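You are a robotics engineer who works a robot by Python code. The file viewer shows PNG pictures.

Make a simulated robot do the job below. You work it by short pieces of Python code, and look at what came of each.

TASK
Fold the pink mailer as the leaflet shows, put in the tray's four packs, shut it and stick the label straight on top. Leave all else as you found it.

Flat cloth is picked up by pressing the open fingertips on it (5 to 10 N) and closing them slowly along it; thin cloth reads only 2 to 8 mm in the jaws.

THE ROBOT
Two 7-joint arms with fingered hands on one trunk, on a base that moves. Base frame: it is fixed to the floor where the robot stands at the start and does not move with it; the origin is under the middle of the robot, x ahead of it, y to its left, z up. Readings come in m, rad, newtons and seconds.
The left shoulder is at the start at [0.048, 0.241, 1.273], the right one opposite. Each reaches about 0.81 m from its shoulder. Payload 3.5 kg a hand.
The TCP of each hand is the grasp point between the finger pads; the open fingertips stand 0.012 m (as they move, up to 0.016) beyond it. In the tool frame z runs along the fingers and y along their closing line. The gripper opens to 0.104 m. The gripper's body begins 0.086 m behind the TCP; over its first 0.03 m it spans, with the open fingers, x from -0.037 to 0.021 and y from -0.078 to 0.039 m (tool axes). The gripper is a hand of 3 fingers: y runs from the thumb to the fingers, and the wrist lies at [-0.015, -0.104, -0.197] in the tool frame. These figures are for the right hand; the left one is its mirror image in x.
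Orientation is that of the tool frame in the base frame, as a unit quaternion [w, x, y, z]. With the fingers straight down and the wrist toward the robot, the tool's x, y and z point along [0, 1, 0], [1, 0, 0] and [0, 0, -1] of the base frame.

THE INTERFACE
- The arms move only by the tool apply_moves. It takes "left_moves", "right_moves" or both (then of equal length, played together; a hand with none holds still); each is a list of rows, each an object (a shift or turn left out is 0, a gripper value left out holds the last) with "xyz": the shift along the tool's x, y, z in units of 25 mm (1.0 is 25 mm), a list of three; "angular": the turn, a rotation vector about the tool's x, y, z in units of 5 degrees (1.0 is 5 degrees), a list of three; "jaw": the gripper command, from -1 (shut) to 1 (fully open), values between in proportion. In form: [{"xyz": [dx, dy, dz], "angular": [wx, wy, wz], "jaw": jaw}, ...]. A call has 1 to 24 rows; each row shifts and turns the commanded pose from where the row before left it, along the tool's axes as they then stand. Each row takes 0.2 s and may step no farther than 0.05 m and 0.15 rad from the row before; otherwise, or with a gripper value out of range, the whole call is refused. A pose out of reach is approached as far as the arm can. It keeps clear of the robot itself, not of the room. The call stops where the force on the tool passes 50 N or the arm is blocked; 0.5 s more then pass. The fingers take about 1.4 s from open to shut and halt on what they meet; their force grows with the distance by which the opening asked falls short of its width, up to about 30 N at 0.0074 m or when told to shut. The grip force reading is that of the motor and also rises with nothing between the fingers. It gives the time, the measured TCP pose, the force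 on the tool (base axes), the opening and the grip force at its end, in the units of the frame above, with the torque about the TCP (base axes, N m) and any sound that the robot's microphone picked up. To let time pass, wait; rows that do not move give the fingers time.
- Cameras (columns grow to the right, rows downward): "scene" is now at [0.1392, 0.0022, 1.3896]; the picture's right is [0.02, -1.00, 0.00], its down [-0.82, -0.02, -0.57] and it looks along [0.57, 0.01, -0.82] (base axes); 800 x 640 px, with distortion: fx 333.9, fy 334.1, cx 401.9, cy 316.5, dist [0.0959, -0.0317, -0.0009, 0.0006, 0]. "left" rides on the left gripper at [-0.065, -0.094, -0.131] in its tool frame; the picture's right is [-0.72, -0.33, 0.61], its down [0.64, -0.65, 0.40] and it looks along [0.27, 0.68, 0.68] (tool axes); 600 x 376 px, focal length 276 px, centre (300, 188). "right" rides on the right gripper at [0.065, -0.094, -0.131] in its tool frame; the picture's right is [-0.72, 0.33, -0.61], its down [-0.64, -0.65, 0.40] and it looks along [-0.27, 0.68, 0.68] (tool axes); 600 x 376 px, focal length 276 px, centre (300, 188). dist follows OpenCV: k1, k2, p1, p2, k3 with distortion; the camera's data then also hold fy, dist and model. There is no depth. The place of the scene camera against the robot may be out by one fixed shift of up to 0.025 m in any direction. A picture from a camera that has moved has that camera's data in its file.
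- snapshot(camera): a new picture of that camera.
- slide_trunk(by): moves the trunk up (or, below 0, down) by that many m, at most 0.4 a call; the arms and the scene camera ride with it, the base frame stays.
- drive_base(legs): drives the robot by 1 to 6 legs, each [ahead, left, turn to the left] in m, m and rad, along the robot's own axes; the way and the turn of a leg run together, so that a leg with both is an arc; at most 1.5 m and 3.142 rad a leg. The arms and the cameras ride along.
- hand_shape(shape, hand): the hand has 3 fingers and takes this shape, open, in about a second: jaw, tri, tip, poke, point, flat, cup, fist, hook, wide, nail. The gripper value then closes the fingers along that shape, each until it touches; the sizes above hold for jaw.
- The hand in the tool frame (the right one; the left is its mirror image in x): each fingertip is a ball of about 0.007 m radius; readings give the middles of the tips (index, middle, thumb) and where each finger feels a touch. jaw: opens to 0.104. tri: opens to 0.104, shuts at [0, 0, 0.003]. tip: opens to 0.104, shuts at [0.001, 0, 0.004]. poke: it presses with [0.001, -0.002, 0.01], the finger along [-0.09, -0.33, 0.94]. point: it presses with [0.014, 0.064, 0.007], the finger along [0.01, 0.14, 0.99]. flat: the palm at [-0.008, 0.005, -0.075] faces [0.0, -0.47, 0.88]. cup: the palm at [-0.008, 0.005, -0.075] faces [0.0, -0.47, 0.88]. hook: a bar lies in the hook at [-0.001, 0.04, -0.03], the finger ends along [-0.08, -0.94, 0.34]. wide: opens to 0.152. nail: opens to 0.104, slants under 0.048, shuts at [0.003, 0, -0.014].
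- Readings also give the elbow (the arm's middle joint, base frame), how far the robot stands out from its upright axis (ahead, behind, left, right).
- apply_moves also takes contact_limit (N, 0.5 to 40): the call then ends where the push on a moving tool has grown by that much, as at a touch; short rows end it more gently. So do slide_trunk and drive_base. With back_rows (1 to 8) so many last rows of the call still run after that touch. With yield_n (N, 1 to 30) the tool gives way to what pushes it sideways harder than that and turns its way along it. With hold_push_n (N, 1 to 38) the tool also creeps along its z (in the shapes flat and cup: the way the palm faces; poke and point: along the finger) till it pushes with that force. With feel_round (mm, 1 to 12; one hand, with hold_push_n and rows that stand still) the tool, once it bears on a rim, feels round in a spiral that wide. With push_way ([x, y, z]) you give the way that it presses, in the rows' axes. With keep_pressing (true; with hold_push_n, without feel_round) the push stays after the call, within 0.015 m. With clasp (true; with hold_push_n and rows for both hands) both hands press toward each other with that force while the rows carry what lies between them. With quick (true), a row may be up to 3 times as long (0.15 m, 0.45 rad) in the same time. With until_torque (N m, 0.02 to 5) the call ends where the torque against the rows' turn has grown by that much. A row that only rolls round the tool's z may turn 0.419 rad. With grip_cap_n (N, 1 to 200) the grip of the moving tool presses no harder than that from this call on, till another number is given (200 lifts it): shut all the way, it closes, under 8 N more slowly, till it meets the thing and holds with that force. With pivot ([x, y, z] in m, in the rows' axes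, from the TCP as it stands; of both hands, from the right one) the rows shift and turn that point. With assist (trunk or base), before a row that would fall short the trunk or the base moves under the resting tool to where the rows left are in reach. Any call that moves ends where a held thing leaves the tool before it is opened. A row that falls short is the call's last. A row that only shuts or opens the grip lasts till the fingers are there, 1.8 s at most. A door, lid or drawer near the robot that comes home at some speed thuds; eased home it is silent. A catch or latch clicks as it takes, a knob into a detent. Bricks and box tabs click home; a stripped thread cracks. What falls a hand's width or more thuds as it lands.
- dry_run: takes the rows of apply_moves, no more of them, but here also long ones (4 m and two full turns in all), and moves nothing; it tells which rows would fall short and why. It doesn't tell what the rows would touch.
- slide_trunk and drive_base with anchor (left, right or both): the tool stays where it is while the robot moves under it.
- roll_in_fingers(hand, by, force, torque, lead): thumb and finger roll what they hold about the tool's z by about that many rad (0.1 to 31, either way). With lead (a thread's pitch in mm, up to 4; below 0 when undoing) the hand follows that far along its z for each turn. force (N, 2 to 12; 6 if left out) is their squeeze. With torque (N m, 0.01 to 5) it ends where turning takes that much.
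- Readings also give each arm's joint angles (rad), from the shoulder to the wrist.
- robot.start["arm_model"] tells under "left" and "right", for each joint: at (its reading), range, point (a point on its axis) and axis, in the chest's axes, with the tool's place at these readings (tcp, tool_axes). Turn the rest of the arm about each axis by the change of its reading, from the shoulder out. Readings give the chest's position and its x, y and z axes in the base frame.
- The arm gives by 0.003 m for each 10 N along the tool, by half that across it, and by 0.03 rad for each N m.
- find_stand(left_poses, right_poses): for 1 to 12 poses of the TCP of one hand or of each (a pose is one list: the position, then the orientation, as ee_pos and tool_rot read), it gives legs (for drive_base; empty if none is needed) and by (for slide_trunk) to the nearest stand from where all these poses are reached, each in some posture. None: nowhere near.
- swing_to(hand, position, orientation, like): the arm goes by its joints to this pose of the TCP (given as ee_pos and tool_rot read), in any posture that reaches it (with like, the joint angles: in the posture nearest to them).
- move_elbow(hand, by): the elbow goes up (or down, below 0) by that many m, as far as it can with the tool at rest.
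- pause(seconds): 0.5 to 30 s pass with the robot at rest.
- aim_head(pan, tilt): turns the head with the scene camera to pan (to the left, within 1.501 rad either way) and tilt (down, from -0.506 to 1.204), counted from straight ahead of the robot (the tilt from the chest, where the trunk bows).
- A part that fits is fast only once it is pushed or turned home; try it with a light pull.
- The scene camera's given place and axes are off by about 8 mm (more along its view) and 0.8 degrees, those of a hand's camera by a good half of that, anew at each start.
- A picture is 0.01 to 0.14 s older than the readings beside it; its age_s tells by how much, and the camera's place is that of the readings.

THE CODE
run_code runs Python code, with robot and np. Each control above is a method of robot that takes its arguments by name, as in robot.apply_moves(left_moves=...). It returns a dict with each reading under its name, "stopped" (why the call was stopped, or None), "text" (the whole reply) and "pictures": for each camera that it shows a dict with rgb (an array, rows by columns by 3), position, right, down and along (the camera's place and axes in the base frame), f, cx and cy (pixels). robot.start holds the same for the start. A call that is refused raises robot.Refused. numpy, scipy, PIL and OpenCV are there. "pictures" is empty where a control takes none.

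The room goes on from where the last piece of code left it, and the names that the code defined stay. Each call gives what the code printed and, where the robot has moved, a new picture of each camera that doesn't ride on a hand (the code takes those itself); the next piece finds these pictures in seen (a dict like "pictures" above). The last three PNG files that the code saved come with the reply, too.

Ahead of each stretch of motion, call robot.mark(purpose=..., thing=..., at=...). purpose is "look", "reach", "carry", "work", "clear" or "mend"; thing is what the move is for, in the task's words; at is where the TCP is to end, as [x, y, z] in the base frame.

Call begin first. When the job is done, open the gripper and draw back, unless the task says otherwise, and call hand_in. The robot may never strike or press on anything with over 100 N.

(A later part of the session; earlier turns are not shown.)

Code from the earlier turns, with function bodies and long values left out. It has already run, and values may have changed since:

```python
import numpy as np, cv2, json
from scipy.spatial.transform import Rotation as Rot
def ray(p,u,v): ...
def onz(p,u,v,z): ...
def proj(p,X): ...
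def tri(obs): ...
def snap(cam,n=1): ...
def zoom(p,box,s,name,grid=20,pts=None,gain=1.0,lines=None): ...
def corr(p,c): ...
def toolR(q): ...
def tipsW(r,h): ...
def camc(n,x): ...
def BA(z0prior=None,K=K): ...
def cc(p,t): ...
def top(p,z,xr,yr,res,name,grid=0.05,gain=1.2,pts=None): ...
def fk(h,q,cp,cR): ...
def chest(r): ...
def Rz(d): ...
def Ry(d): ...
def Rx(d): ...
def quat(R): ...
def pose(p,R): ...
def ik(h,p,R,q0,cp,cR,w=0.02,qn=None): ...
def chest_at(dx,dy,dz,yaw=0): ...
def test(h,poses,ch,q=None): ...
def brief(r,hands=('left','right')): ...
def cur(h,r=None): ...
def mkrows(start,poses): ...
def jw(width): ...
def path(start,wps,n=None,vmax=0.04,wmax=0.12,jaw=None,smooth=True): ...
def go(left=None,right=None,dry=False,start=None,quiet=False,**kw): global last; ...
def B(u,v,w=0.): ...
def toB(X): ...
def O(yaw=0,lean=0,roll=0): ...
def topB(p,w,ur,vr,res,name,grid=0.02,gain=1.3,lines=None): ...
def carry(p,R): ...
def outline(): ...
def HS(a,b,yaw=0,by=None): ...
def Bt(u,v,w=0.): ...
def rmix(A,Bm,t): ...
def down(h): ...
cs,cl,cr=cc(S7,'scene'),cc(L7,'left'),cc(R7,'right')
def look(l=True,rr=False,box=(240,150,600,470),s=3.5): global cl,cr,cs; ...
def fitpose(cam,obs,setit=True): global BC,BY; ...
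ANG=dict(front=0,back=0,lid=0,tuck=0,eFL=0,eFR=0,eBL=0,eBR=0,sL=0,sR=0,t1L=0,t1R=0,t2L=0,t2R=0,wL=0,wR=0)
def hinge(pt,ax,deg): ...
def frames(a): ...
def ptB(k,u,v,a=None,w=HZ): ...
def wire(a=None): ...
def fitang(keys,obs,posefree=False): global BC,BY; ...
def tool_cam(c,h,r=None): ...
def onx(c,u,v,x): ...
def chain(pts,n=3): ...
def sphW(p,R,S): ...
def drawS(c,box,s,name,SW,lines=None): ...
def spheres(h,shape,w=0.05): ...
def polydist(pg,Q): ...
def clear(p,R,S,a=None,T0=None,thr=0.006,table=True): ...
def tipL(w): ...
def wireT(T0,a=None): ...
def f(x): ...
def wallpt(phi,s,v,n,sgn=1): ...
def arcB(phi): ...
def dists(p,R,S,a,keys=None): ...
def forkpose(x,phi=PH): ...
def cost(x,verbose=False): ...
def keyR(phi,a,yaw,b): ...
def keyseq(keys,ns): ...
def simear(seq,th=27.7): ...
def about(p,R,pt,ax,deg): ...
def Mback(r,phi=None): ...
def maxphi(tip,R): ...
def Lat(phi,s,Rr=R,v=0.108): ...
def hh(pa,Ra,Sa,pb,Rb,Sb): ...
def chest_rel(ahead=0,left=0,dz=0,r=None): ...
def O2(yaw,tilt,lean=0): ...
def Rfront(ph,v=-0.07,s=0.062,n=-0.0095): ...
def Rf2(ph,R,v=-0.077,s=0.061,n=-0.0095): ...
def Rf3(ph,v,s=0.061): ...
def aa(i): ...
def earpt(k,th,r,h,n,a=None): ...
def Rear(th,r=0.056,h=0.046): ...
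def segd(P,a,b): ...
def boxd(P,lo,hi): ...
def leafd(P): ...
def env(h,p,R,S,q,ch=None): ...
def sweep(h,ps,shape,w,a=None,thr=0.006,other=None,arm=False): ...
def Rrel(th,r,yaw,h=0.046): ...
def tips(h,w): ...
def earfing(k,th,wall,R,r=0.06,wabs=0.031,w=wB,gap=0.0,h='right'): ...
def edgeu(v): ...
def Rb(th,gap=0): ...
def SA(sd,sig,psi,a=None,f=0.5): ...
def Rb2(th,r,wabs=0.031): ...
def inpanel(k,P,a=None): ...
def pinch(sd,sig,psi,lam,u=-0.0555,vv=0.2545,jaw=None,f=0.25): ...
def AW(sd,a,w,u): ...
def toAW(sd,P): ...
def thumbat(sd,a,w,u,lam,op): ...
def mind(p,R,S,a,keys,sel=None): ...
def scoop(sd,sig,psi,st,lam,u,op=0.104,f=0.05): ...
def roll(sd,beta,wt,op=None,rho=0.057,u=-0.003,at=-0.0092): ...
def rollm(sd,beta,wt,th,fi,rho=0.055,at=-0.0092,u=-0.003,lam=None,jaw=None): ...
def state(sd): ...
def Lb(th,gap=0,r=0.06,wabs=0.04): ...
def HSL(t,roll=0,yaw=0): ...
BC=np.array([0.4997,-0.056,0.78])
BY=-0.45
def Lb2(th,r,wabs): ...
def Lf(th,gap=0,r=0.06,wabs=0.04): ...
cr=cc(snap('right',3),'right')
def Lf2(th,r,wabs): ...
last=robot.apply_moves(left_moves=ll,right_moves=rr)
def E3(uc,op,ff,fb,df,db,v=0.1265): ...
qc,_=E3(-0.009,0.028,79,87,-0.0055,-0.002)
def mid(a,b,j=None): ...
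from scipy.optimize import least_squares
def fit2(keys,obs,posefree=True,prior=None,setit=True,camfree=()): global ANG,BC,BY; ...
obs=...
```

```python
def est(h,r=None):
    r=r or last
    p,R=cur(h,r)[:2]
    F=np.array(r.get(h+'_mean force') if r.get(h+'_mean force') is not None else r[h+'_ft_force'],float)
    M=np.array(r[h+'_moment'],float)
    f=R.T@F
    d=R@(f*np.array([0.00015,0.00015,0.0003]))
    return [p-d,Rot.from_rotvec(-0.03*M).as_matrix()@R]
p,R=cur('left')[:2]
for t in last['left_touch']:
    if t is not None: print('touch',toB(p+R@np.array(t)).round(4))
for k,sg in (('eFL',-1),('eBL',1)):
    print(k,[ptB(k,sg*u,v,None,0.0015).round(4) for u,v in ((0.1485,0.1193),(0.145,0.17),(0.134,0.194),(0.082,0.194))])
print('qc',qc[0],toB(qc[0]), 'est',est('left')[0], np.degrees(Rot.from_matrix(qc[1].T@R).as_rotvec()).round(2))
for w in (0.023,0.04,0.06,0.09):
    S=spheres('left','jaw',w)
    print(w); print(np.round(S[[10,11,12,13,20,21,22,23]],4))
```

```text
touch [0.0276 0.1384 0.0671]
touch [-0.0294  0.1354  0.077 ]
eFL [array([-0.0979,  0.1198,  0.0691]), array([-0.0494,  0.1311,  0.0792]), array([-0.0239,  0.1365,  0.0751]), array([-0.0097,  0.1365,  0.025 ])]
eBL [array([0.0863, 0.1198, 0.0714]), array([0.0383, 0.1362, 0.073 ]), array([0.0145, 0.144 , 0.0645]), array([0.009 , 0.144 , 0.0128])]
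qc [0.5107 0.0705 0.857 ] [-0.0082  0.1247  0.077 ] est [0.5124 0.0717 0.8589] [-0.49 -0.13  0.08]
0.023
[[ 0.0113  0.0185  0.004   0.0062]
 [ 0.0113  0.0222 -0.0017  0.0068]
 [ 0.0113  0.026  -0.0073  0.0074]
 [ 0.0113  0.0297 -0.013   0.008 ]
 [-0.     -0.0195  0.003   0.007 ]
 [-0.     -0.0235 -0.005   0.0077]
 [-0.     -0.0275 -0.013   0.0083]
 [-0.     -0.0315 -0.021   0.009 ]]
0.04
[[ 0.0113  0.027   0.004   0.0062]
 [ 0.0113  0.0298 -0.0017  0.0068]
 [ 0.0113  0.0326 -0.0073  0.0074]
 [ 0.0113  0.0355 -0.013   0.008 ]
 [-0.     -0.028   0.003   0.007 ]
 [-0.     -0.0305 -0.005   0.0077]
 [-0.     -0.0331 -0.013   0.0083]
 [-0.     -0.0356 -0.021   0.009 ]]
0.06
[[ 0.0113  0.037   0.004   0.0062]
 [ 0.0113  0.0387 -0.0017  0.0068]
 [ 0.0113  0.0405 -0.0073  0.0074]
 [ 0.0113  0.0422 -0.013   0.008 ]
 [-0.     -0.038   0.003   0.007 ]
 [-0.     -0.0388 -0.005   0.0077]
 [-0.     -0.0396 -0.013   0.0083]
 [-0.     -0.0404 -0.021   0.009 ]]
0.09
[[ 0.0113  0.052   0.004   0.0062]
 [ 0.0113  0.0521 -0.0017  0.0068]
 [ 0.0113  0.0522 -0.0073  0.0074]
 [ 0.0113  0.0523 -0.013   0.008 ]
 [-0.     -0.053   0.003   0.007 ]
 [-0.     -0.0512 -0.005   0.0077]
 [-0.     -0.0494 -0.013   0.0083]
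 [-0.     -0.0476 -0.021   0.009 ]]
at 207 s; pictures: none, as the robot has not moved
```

```python
ANG.update(front=73.5,back=85,eFL=77,eBL=71,eFR=90,eBR=90)
Q0=E3(-0.003,0.095,73,77,0.007,0.007,0.134)
Q1=E3(-0.003,0.095,73,77,-0.002,-0.001,0.134)
Q2=E3(-0.002,0.070,80,82,-0.004,-0.002,0.134)
Q3=E3(-0.001,0.045,86,86,-0.004,-0.002,0.134)
for q in (qc,Q0,Q1,Q2,Q3): print(toB(q[0]).round(4),(Rz(BY).T@q[1]).round(2).T.tolist())
print(toB(cur('left')[0]))
```

```text
[-0.0082  0.1247  0.077 ] [[0.05, 0.28, -0.96], [1.0, 0.05, 0.07], [0.07, -0.96, -0.28]]
Traceback (most recent call last):
  File "code133", line 7, in <module>
    for q in (qc,Q0,Q1,Q2,Q3): print(toB(q[0]).round(4),(Rz(BY).T@q[1]).round(2).T.tolist())
                                     ~~~^^^^^^
  File "code15", line 4, in toB
    def toB(X): return Rz(BY).T@(np.array(X)-BC)
                                 ~~~~~~~~^^^
ValueError: setting an array element with a sequence. The requested array has an inhomogeneous shape after 1 dimensions. The detected shape was (3,) + inhomogeneous part.
at 207 s; pictures: none, as the robot has not moved
```

```python
print(Q0); print(Q1[1]); print(Q2[1]); print(Q3[1]); print(qc)
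```

```text
([array([0.5167, 0.0793, 0.8776]), array([[ 0.0852,  0.9962, -0.0176],
       [ 0.2732, -0.0404, -0.9611],
       [-0.9582,  0.0771, -0.2756]]), 0.8269230769230771], array([0.0976, 0.0046]))
[0.0888 0.0051]
[0.0849 0.0077]
[0.0799 0.011 ]
[array([0.5107, 0.0705, 0.857 ]), array([[ 0.075 ,  0.9971, -0.0129],
       [ 0.274 , -0.033 , -0.9612],
       [-0.9588,  0.0685, -0.2756]]), -0.46153846153846145]
at 207 s; pictures: none, as the robot has not moved
```

```python
V=0.124
Q0=E3(-0.003,0.095,73,77,0.007,0.007,V)[0]
Q1=E3(-0.003,0.095,73,77,-0.002,-0.001,V)[0]
Q2=E3(-0.002,0.070,80,82,-0.004,-0.002,V)[0]
Q3=E3(-0.001,0.045,86,86,-0.004,-0.002,V)[0]
for q in (qc,Q0,Q1,Q2,Q3): print(toB(q[0]).round(4),(Rz(BY).T@q[1]).round(2).T.tolist())
# right: ease the press, thumb stays on the outer wall
pR,RR=cur('right')[:2]
th=toB(tipsW(last,'right')[2])
Re=about(pR,RR,th,[1,0,0],6.5)
Re=[Re[0]+np.array([0,0,-0.002]),Re[1],jw(0.05)]
for t in last['right_fingertips']: print(np.round(toAW('R',Re[0]+Re[1]@np.array(t)),4))
eR=est('right'); print(eR[0]-pR)
up=[qc[0]+np.array([0,0,0.014]),qc[1],qc[2]]
L=[mid(qc,up,0.6) if False else [qc[0]+np.array([0,0,0.008]),qc[1],qc[2]],[qc[0]+np.array([0,0,0.016]),qc[1],jw(0.05)],[Q0[0]+np.array([0,0,0.001]),Q0[1],Q0[2]],Q0,Q0,Q0,Q0]
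a=dict(ANG,front=73,back=77)
print(sweep('left',L[2:]+[Q1],'jaw',0.095,a,0.004))
a=dict(ANG,front=86,back=86)
print(sweep('left',[Q3],'jaw',0.045,a,0.004))
```

```text
[-0.0082  0.1247  0.077 ] [[0.05, 0.28, -0.96], [1.0, 0.05, 0.07], [0.07, -0.96, -0.28]]
[-0.003   0.124   0.0961] [[0.07, 0.28, -0.96], [1.0, 0.05, 0.08], [0.07, -0.96, -0.28]]
[-0.003   0.124   0.0874] [[0.08, 0.28, -0.96], [0.99, 0.04, 0.09], [0.07, -0.96, -0.28]]
[-0.002   0.124   0.0829] [[0.11, 0.28, -0.95], [0.99, 0.03, 0.13], [0.07, -0.96, -0.28]]
[-0.001   0.124   0.0793] [[0.16, 0.28, -0.95], [0.98, 0.02, 0.18], [0.07, -0.96, -0.28]]
[ 0.042   0.1067 -0.0086]
[0.0431 0.1086 0.0079]
[-0.0105  0.0678  0.0013]
[ 0.0004  0.0021 -0.0046]
0 [-0.003  0.124  0.097]   
1 [-0.003  0.124  0.096]   
2 [-0.003  0.124  0.096]   
3 [-0.003  0.124  0.096]   
4 [-0.003  0.124  0.096]   
5 [-0.003  0.124  0.087] eFL:t1+[-2] eBL:m1+[-1]  
None
0 [-0.001  0.124  0.079] eFL:t1+[-3] eBL:m2+[-2]  
None
at 207 s; pictures: none, as the robot has not moved
```

```python
robot.mark(purpose="mend",thing="left ears of the pink mailer",at=[float(x) for x in Q1[0]])
Rr=path(eR,[Re],n=3,jaw=Re[2]) if False else [[eR[0]+(Re[0]-eR[0])*t,rmix(eR[1],Re[1],t),Re[2]] for t in (0.35,0.7,1.0)]
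L=[[qc[0]+np.array([0,0,0.008]),qc[1],qc[2]],[qc[0]+np.array([0,0,0.016]),qc[1],Q0[2]],Q0,Q0,Q0,Q0]
go(left=L,right=Rr,start={'left':qc,'right':eR})
state('R'); print(last['left_gripper_width'],last['left_fingertips'],toB(cur('left')[0]),cur('right')[0]-Re[0])
```

```text
Traceback (most recent call last):
  File "code136", line 5, in <module>
    go(left=L,right=Rr,start={'left':qc,'right':eR})
    ~~^^^^^^^^^^^^^^^^^^^^^^^^^^^^^^^^^^^^^^^^^^^^^^
  File "code14", line 46, in go
    a[h+'_moves']=mkrows((start or {}).get(h) or cur(h),ps)
                  ~~~~~~^^^^^^^^^^^^^^^^^^^^^^^^^^^^^^^^^^^
  File "code14", line 17, in mkrows
    p0,R0=start; rows=[]
    ^^^^^
ValueError: too many values to unpack (expected 2)
at 207 s; pictures: none, as the robot has not moved
```

```python
CMD={'left':qc[:2],'right':eR[:2]}
def g2(left=None,right=None,**kw):
    st={h:tuple(CMD[h][:2]) for h in CMD}
    r=go(left=left,right=right,start=st,**kw)
    if kw.get('dry'): return r
    for h,ps in (('left',left),('right',right)):
        if last['stopped']:
            if ps: CMD[h]=est(h)
        elif ps: CMD[h]=list(ps[-1][:2])
    return r
g2(left=L,right=Rr)
state('R'); print(last['left_gripper_width'],last['left_fingertips'],toB(cur('left')[0]),cur('right')[0]-Re[0],cur('left')[0]-Q0[0])
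```

```text
t 208.3 stopped: None
left [0.5161 0.0696 0.8753] [0.44, 0.593, 0.536, -0.409] F [0.2, 0.1, -0.3] M [-0.02, 0.0, -0.03] w 0.0956 gf 0.2 q [0.265, 0.293, -0.131, 1.627, 1.534, -0.876, 0.089]
right [ 0.4971 -0.1636  0.8682] [0.018, 0.006, 0.947, 0.322] F [-1.0, 0.4, 2.6] M [0.12, -0.01, 0.0] w 0.0492 gf 0.0 q [0.546, 0.518, -0.302, 1.447, 1.85, -1.354, -1.395]
  * left_mean force [0.19, 0.02, -0.17]
  * right_mean force [-0.1, 0.31, 3.22]
  * right_touch [None, [-0.0084, 0.0292, 0.0126], None]
  * left joints allow a turn about the tool's z of [1.396, -2.967]
  * right joints allow a turn about the tool's z of [2.618, -2.094]
thumb [-0.011   0.0649  0.0008] fingers [ 0.0418  0.104  -0.0004] rho 0.0470 beta 58 tool y [0.0324, 0.0318, -0.0335] F [-1.0, 0.4, 2.6] gf 0.0 [None, [-0.0084, 0.0292, 0.0126], None]
0.0956 [[-0.0061, 0.0546, 0.0039], [0.0112, 0.0549, 0.0039], [0.0004, -0.0557, 0.0029]] [-0.0028  0.1243  0.0953] [-0.0004 -0.0004 -0.0029] [ 0.0003  0.0003 -0.0008]
at 208 s; pictures: scene
```

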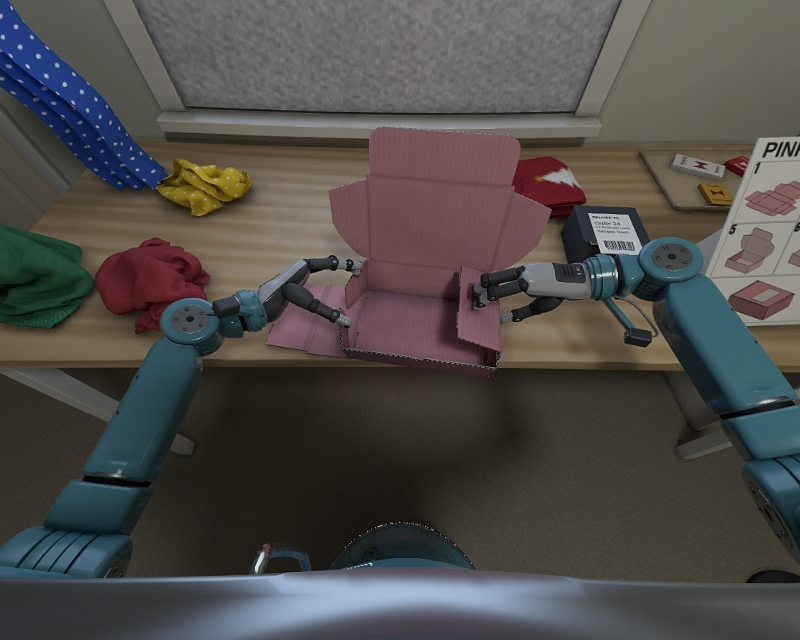

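```python
look(True,True,box=(300,220,540,400),s=5.5)
```

```text
at 208 s; pictures: a.png, b.png, c.png
```

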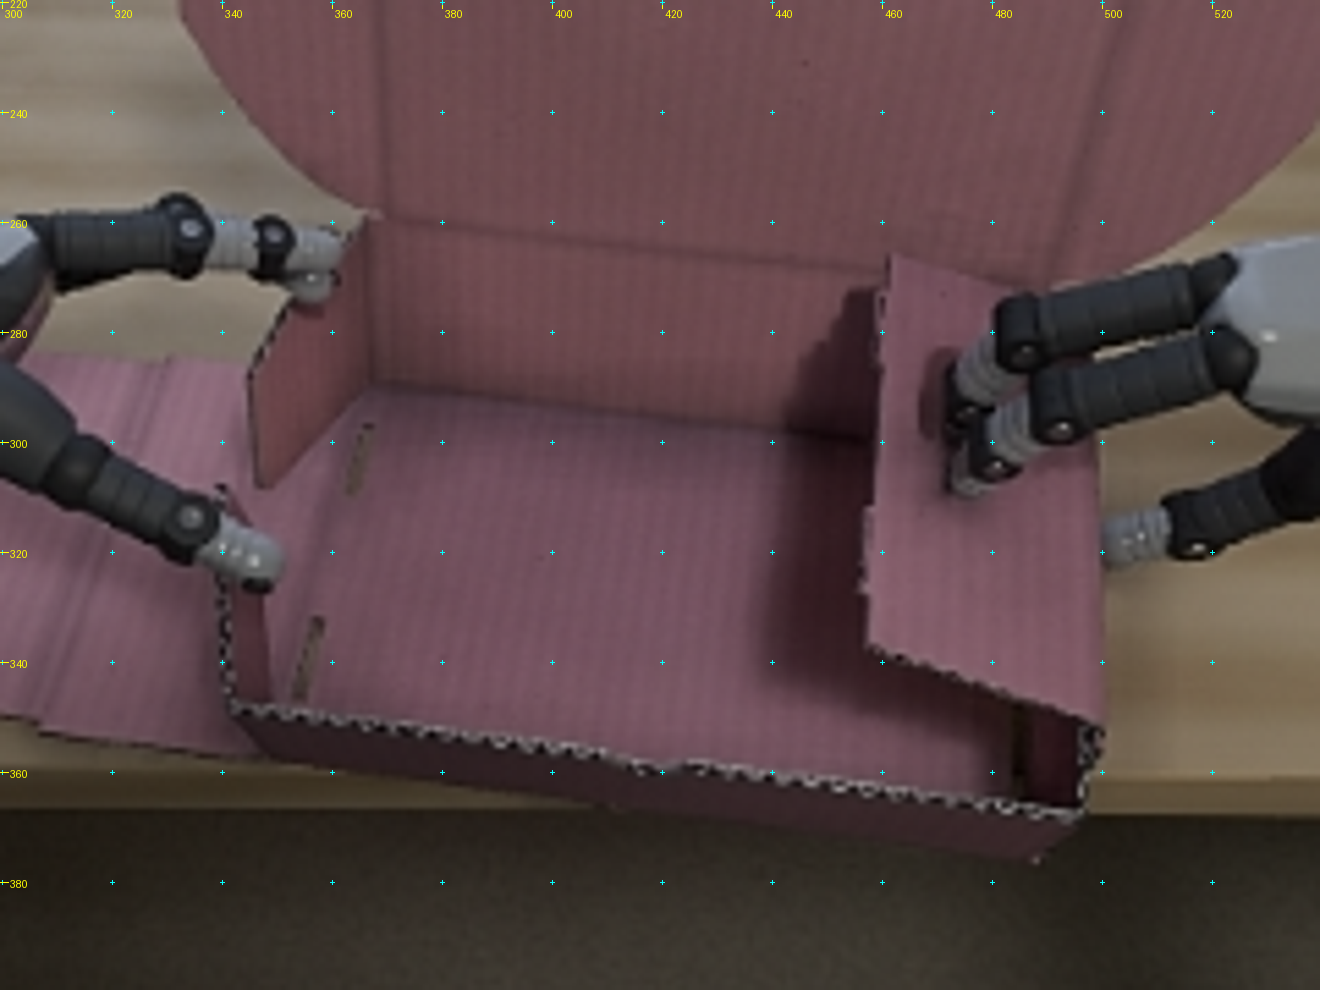

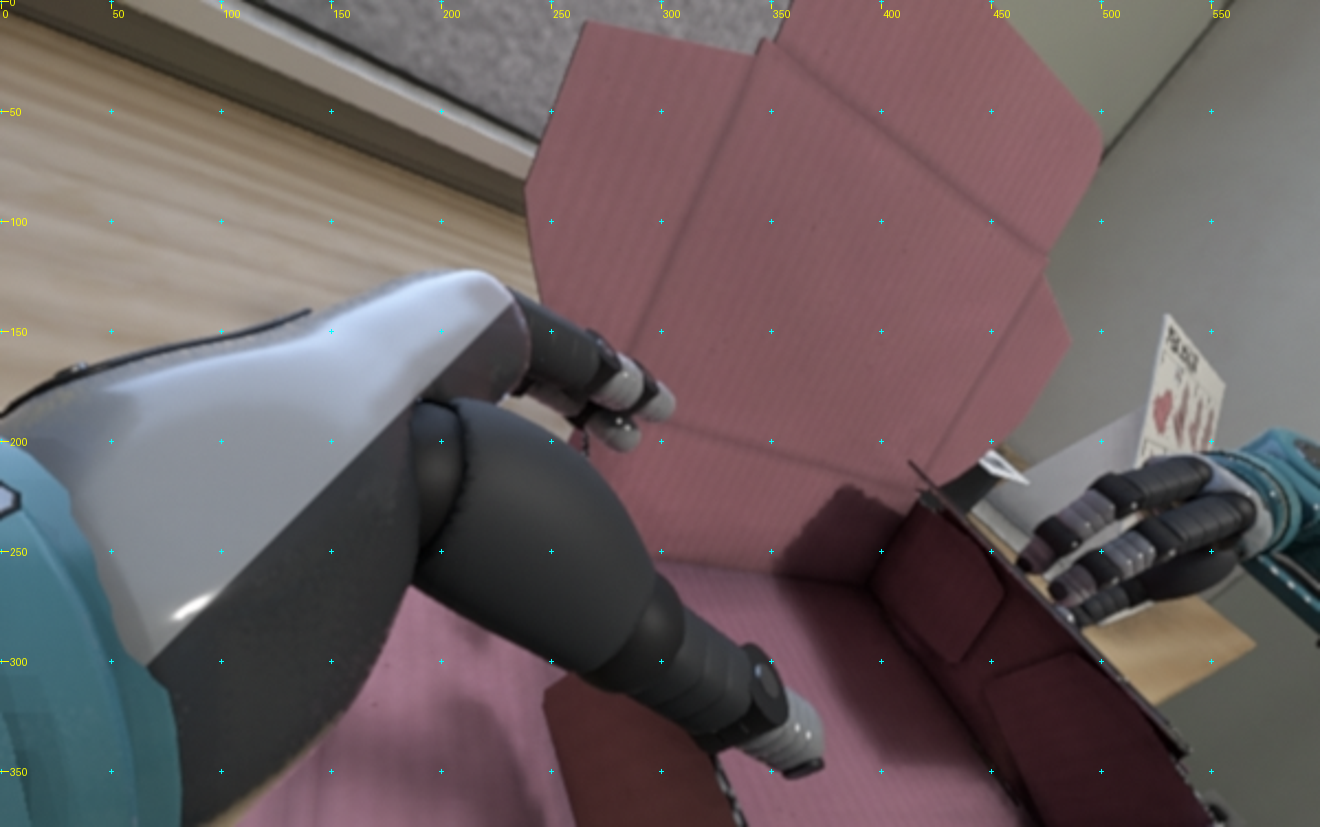

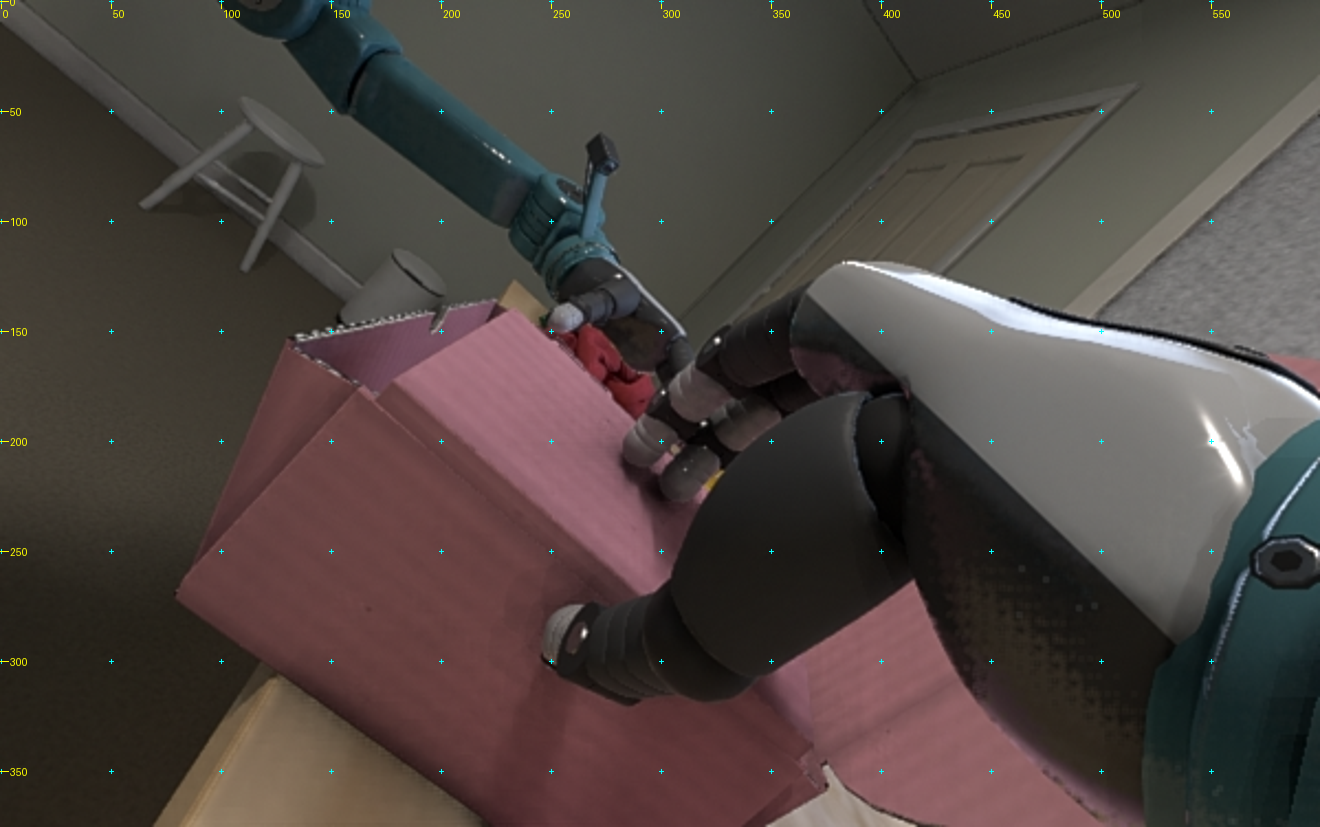

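```python
CMD['right']=est('right')
pR,RR=CMD['right']
th=toB(tipsW(last,'right')[2])
Re2=about(pR,RR,th,[1,0,0],2.5); Re2=[Re2[0]+np.array([0,0.001,0.0015]),Re2[1],jw(0.05)]
robot.mark(purpose="work",thing="front and back wall of the pink mailer",at=[float(x) for x in Q3[0]])
def mx(a,b,t): return [a[0]+(b[0]-a[0])*t,rmix(a[1],b[1],t),a[2]+(b[2]-a[2])*t]
L=[mx(Q0,Q1,0.7),Q1,mx(Q1,Q2,0.33),mx(Q1,Q2,0.66),Q2,mx(Q2,Q3,0.33),mx(Q2,Q3,0.66),Q3,Q3,Q3]
g2(left=L,right=[Re2])
state('R'); print(last['left_gripper_width'],last['left_fingertips'],toB(cur('left')[0]))
p,R=cur('left')[:2]
for t in last['left_touch']:
    if t is not None: print('touch',toB(p+R@np.array(t)).round(4))
look(True,True,box=(300,220,540,400),s=5.5)
```

```text
t 209.9 stopped: stopped in row 6 (left hand): the held thing left the tool; the commanded pose is now the measured one
left [0.5173 0.0705 0.8642] [0.447, 0.605, 0.522, -0.402] F [1.7, 0.4, 3.9] M [0.04, 0.14, -0.09] w 0.0599 gf 0.1 q [0.278, 0.272, -0.119, 1.555, 1.593, -0.897, -0.037]
right [ 0.4949 -0.1643  0.8709] [0.019, 0.007, 0.94, 0.34] F [0.3, -0.6, 0.6] M [0.03, -0.04, 0.0] w 0.0493 gf 0.0 q [0.539, 0.508, -0.284, 1.428, 1.88, -1.365, -1.422]
  * left_touch [None, None, [0.006, -0.0472, -0.0143]]
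  * right_touch [None, [-0.0071, 0.03, 0.0125], None]
  * left joints allow a turn about the tool's z of [1.222, -2.793]
  * right joints allow a turn about the tool's z of [3.84, -1.92]
  * stopped in row 6 (left hand) the held thing left the tool; the commanded pose is now the measured one
thumb [-0.0109  0.0667 -0.0014] fingers [ 0.0405  0.1079 -0.0026] rho 0.0481 beta 53 tool y [0.0324, 0.0323, -0.0335] F [0.3, -0.6, 0.6] gf 0.0 [None, [-0.0071, 0.03, 0.0125], None]
0.0599 [[-0.0058, 0.0378, 0.004], [0.0111, 0.0368, 0.0043], [-0.0007, -0.0387, 0.0033]] [-0.0016  0.1253  0.0842]
touch [-0.0488  0.1392  0.0767]
at 210 s; pictures: scene, a.png, b.png, c.png
```

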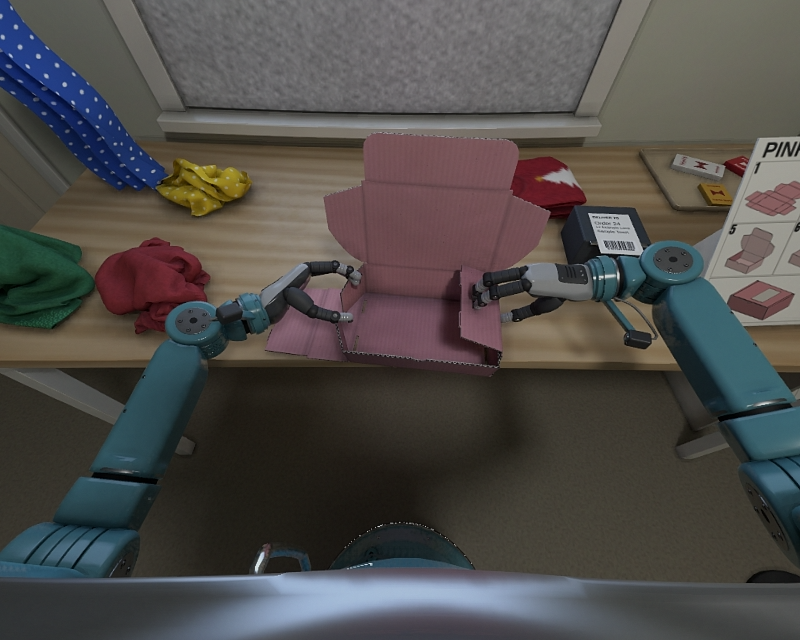

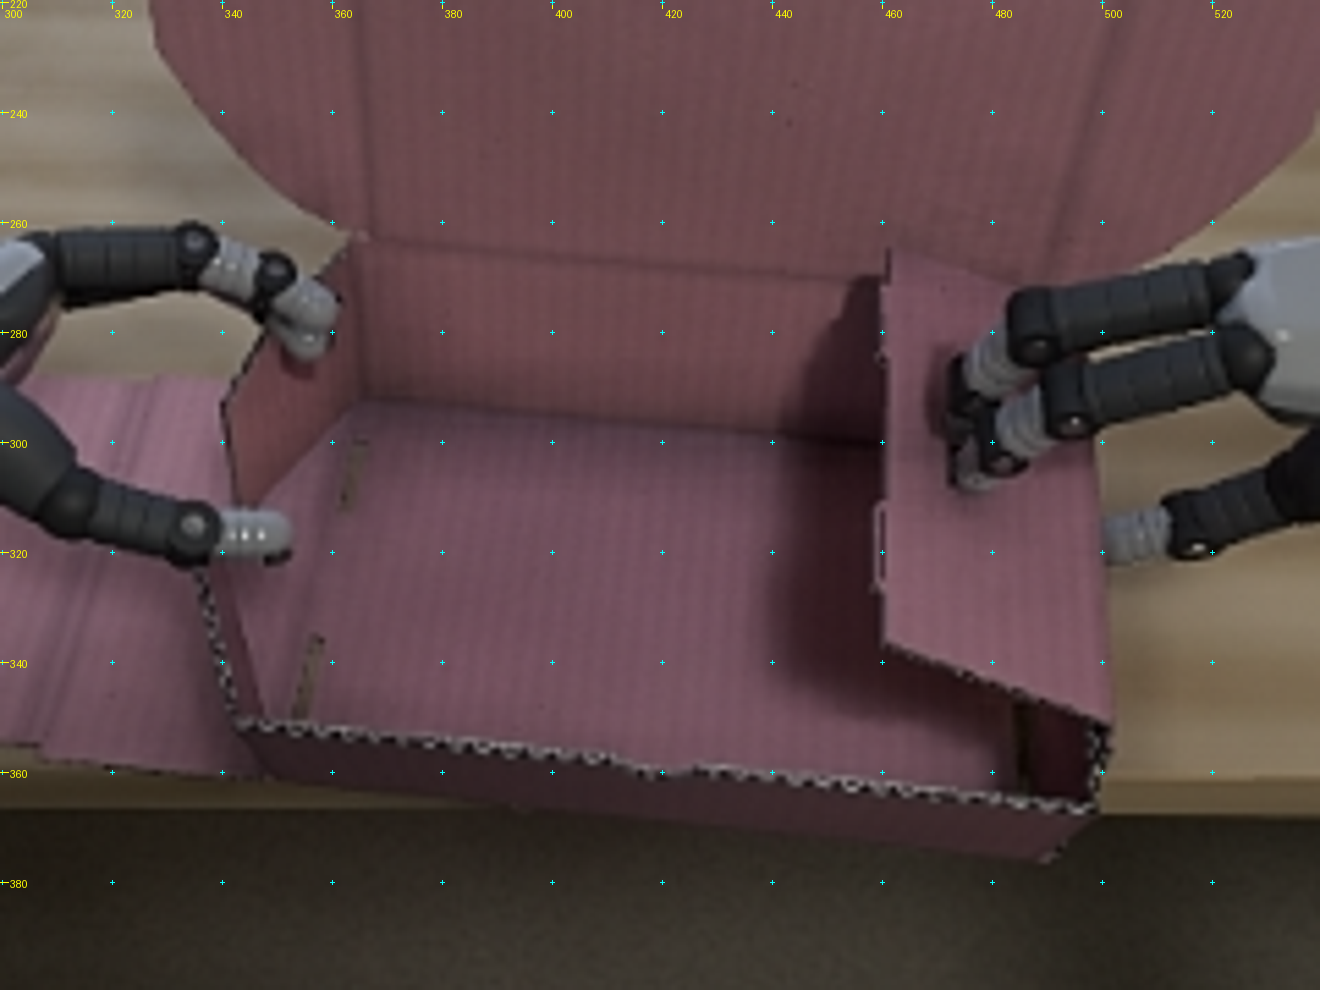

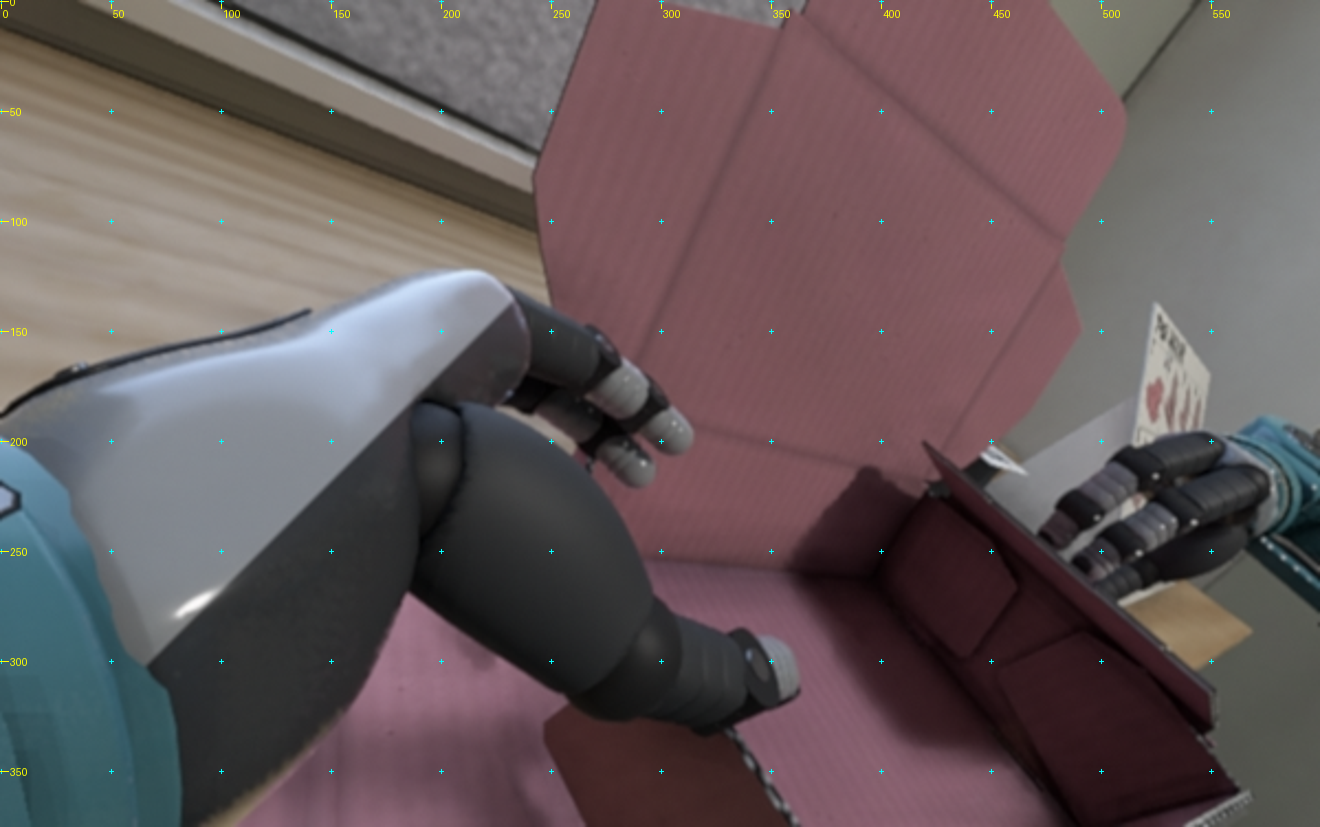

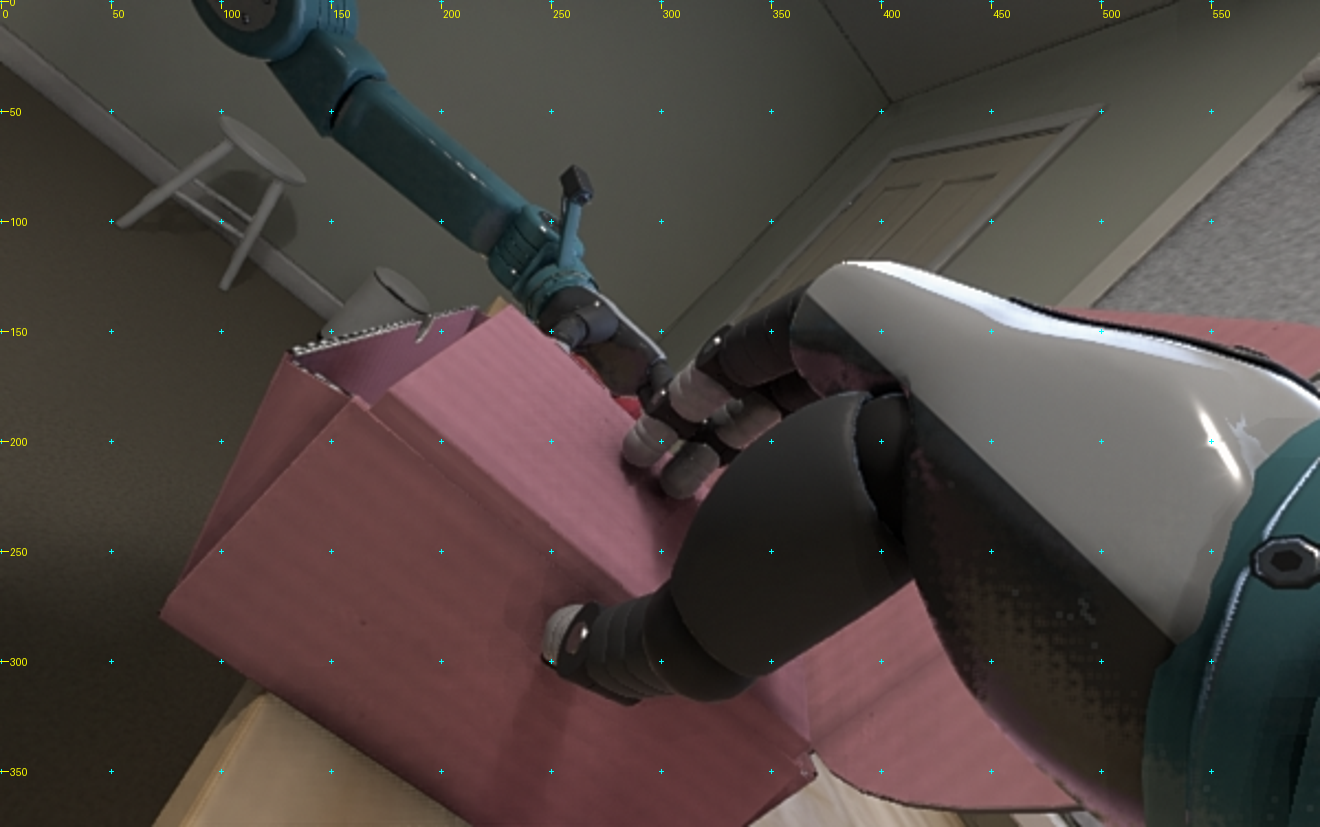

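```python
zoom(cs,(320,240,520,390),6.5,'a.png',grid=10,gain=1.6)
zoom(cr,(60,110,300,300),5.5,'b.png',grid=10,gain=1.6)
zoom(cl,(230,170,600,376),3.6,'c.png',grid=10,gain=2.2)
```

```text
at 210 s; pictures: a.png, b.png, c.png
```

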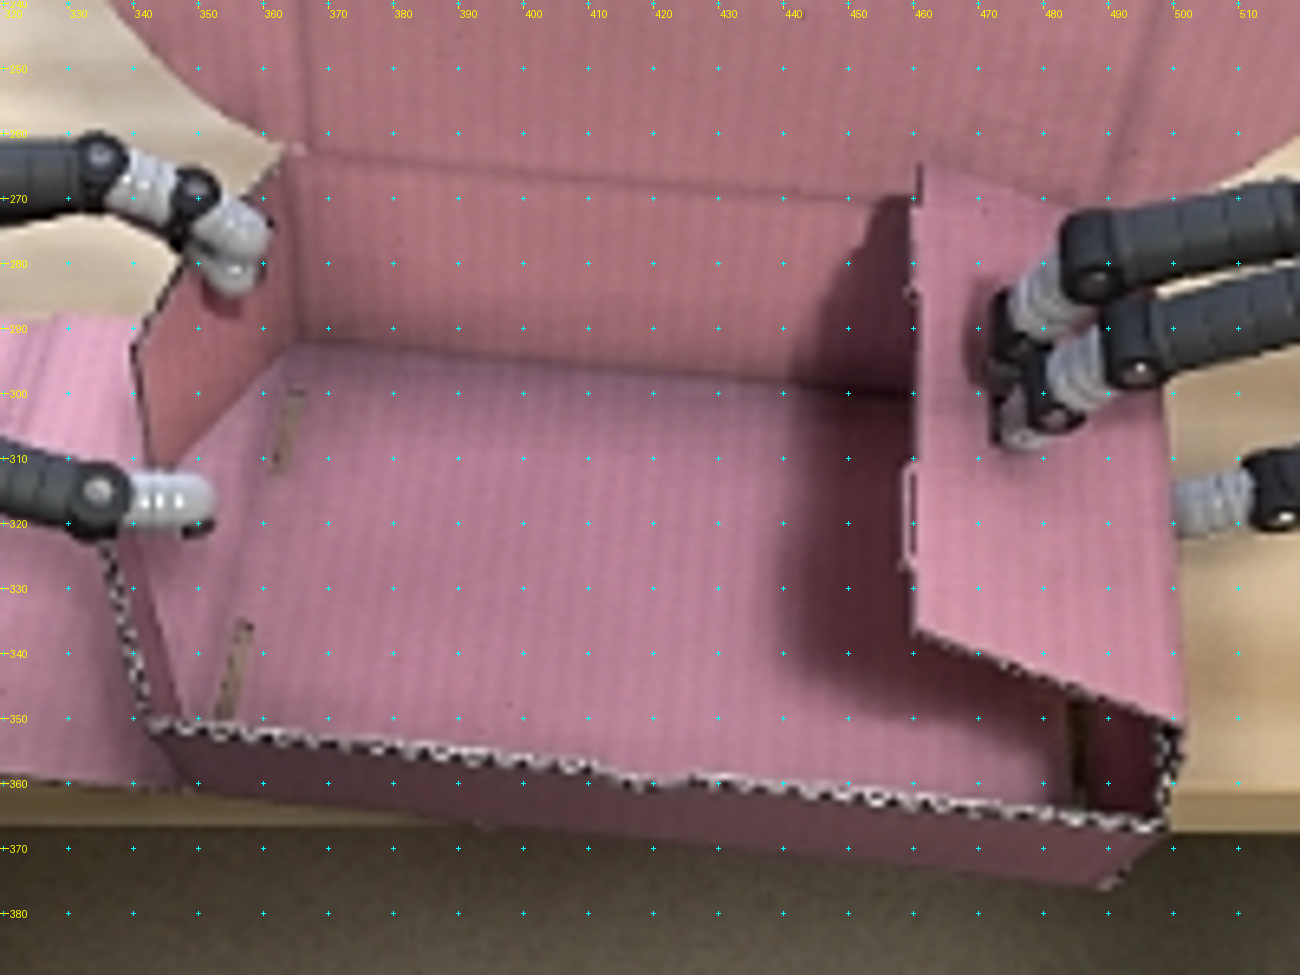

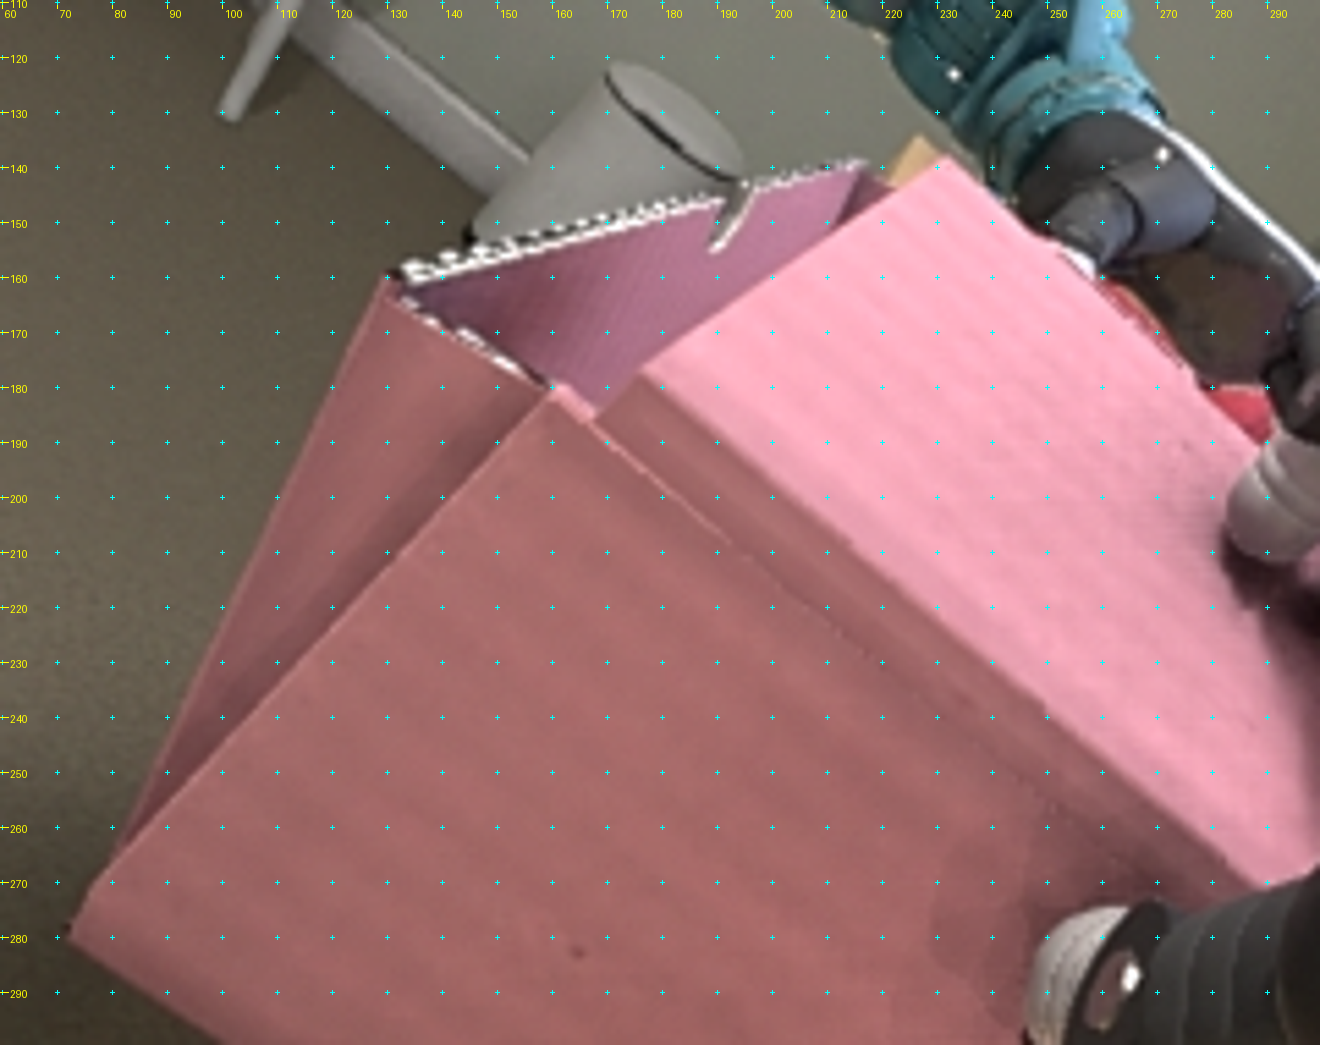

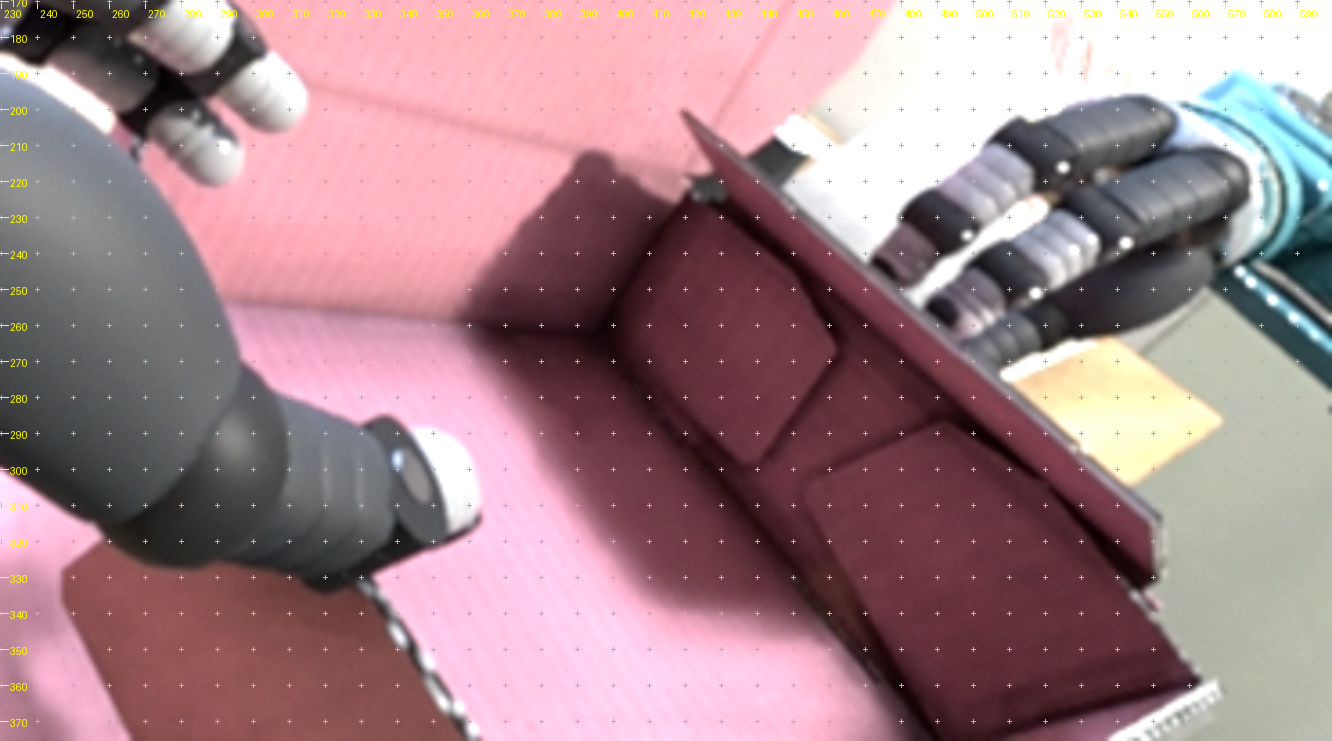

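```python
obs=[(cs,'front',-0.1525,0.1193,342,351),(cs,'front',-0.1525,-0.1193,498.5,366.5),(cs,'floor',-0.08,-0.123,489.5,375.5),
(cs,'back',0.1505,0.1193,363.5,262),(cs,'floor',0.0787,0.1193,365,292),(cs,'t2R',-0.0737,-0.273,460,336.5),(cs,'t2R',0.0737,-0.273,461,265),(cs,'sR',-0.08,-0.1955,501,351),
(cs,'eBL',0.134,0.194,340,293),(cs,'eBL',0.082,0.194,343,314.5),
(cr,'floor',-0.08,-0.123,72,280),(cr,'front',-0.1525,-0.1193,130.5,159.5),(cr,'sR',-0.08,-0.1955,161.5,180),(cr,'t2R',-0.077,-0.2025,176,177,0),(cr,'t2R',-0.0737,-0.273,231.5,138),(cr,'front',-0.1525,0.1193,216.5,139),(cr,'sR',0.08,-0.1955,368,350),
(cl,'t2R',0.0737,-0.273,419,200.5),(cl,'front',-0.1525,-0.1193,567,361)]
fit2(['front','back','sR','t1R','t2R','eBL'],obs)
for e in (60,65,70):
    a=dict(ANG,eFL=e); print(e,[np.round(proj(cs,B(*ptB('eFL',-u,v,a,0.0015))),1) for u,v in ((0.1485,0.1193),(0.145,0.17))],ptB('eFL',-0.145,0.17,a,0.0015))
p,R=cur('left')[:2]
for t in last['left_touch']:
    if t is not None: print('touch',toB(p+R@np.array(t)).round(4))
print([toB(t).round(4) for t in tipsW(last,'left')]); state('R')
```

```text
{'front': np.float64(74.3), 'back': np.float64(83.5), 'sR': np.float64(89.3), 't1R': np.float64(27.4), 't2R': np.float64(41.1), 'eBL': np.float64(65.8)} [ 0.5077 -0.0549  0.78  ] -4.03 res [ 0.9 -0.6  0.7  0.5  0.8  0.4  0.5  0.9  1.3 -1.  -0.1 -0.5  0.1 -1.5  1.1  4.6  0.2  0.4  0.4 -1.5  1.3 -0.9  1.1  0.7 -1.3  4.9  1.1 -0.3 -0.4
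  1.8  0.3 -1.  -6.2 -0.2  0.1 -2.   3.5 -0.5]
60 [array([[343.1, 350.9]]), array([[332.6, 323.3]])] [-0.0547  0.1451  0.0777]
65 [array([[343.1, 350.8]]), array([[335.2, 322.3]])] [-0.0527  0.1412  0.0782]
70 [array([[343.1, 350.8]]), array([[337.9, 321.6]])] [-0.051   0.1371  0.0787]
touch [-0.0461  0.1405  0.0767]
[array([0.0378, 0.1209, 0.0932]), array([0.0387, 0.1253, 0.0769]), array([-0.0376,  0.1219,  0.0793])]
thumb [-0.0104  0.0667 -0.0036] fingers [ 0.0411  0.1079 -0.0039] rho 0.0486 beta 53 tool y [0.0324, 0.0323, -0.0335] F [0.3, -0.6, 0.6] gf 0.0 [None, [-0.0071, 0.03, 0.0125], None]
at 210 s; pictures: none, as the robot has not moved
```

```python
ANG.update(t1R=5,t2R=63,eFL=66,back=82.5)
def links(op,z=-0.014):
    S=spheres('left','jaw',op)
    f=S[10:14]; t=S[20:24]
    yf=np.interp(-z,-f[:,2],f[:,1]); yt=np.interp(-z,-t[:,2],t[:,1])
    return np.array([0,yt,z]),np.array([0.0113,yf,z])
p0,R0=cur('left')[:2]
lt,lf=links(0.06); T0=toB(p0+R0@lt); F0=toB(p0+R0@lf); print(T0,F0)
def L2(dT,dF,op,tilt):
    lt,lf=links(op)
    def f(x):
        R=HSL(tilt,x[3],x[4]); p=B(*x[:3])
        return np.r_[(toB(p+R@lt)-T0-dT)*[1,1,3],(toB(p+R@lf)-F0-dF)*[1,1,3],(x[4]-4)*1e-4]
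    s=least_squares(f,[0,0.125,0.08,8,4],x_scale=[.001,.001,.001,1,1])
    print(s.x.round(4),(f(s.x)*1000).round(1))
    return [B(*s.x[:3]),HSL(tilt,s.x[3],s.x[4]),jw(op)]
A=np.array
PA=L2(A([0.0005,-0.001,-0.005]),A([0,-0.001,-0.001]),0.06,7)
PB=L2(A([0.008,-0.0025,-0.009]),A([-0.0025,-0.0025,-0.0025]),0.044,7)
PC=L2(A([0.0155,-0.004,-0.0135]),A([-0.005,-0.004,-0.004]),0.027,7)
CMD['left']=[p0,R0]
L=[mx([p0,R0,jw(0.06)],PA,0.5),PA,PA,mx(PA,PB,0.33),mx(PA,PB,0.66),PB,mx(PB,PC,0.33),mx(PB,PC,0.66),PC,PC,PC]
g2(left=L,dry=True)
print(test('left',[PA,PC],chest()) if False else '')
wr=PC[0]+PC[1]@A([0.015,-0.104,-0.197]); print('wrist',toB(wr))
a=dict(ANG,front=86,back=86,eFL=72,eBL=72)
sweep('left',[PC],'jaw',0.027,a,0.004,arm=True)
```

```text
[-0.0394  0.1387  0.0833] [0.0432 0.143  0.0824]
[ 0.0008  0.1252  0.0834 10.0601  3.313 ] [-0.2 -0.  -0.   0.2  0.   0.  -0.1]
[ 0.0033  0.1237  0.0806 13.5017  4.0095] [ 0.  0.  0. -0. -0. -0.  0.]
[ 0.0058  0.1221  0.0774 18.7432  4.9952] [ 0.7  0.1  0.  -0.7 -0.1 -0.   0.1]
every row is in reach
left fingertips at the last pose, as now bent (base frame): [[0.556, 0.059, 0.874], [0.561, 0.062, 0.858], [0.483, 0.063, 0.844]]

wrist [-0.1051  0.3146  0.0542]
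0 [0.006 0.122 0.077] eFL:t3_[-7] eBL:m2+[-2] TABLE:wrist[5]  | armtable 8 q4 1.31 q6 -1.05
at 210 s; pictures: scene
```

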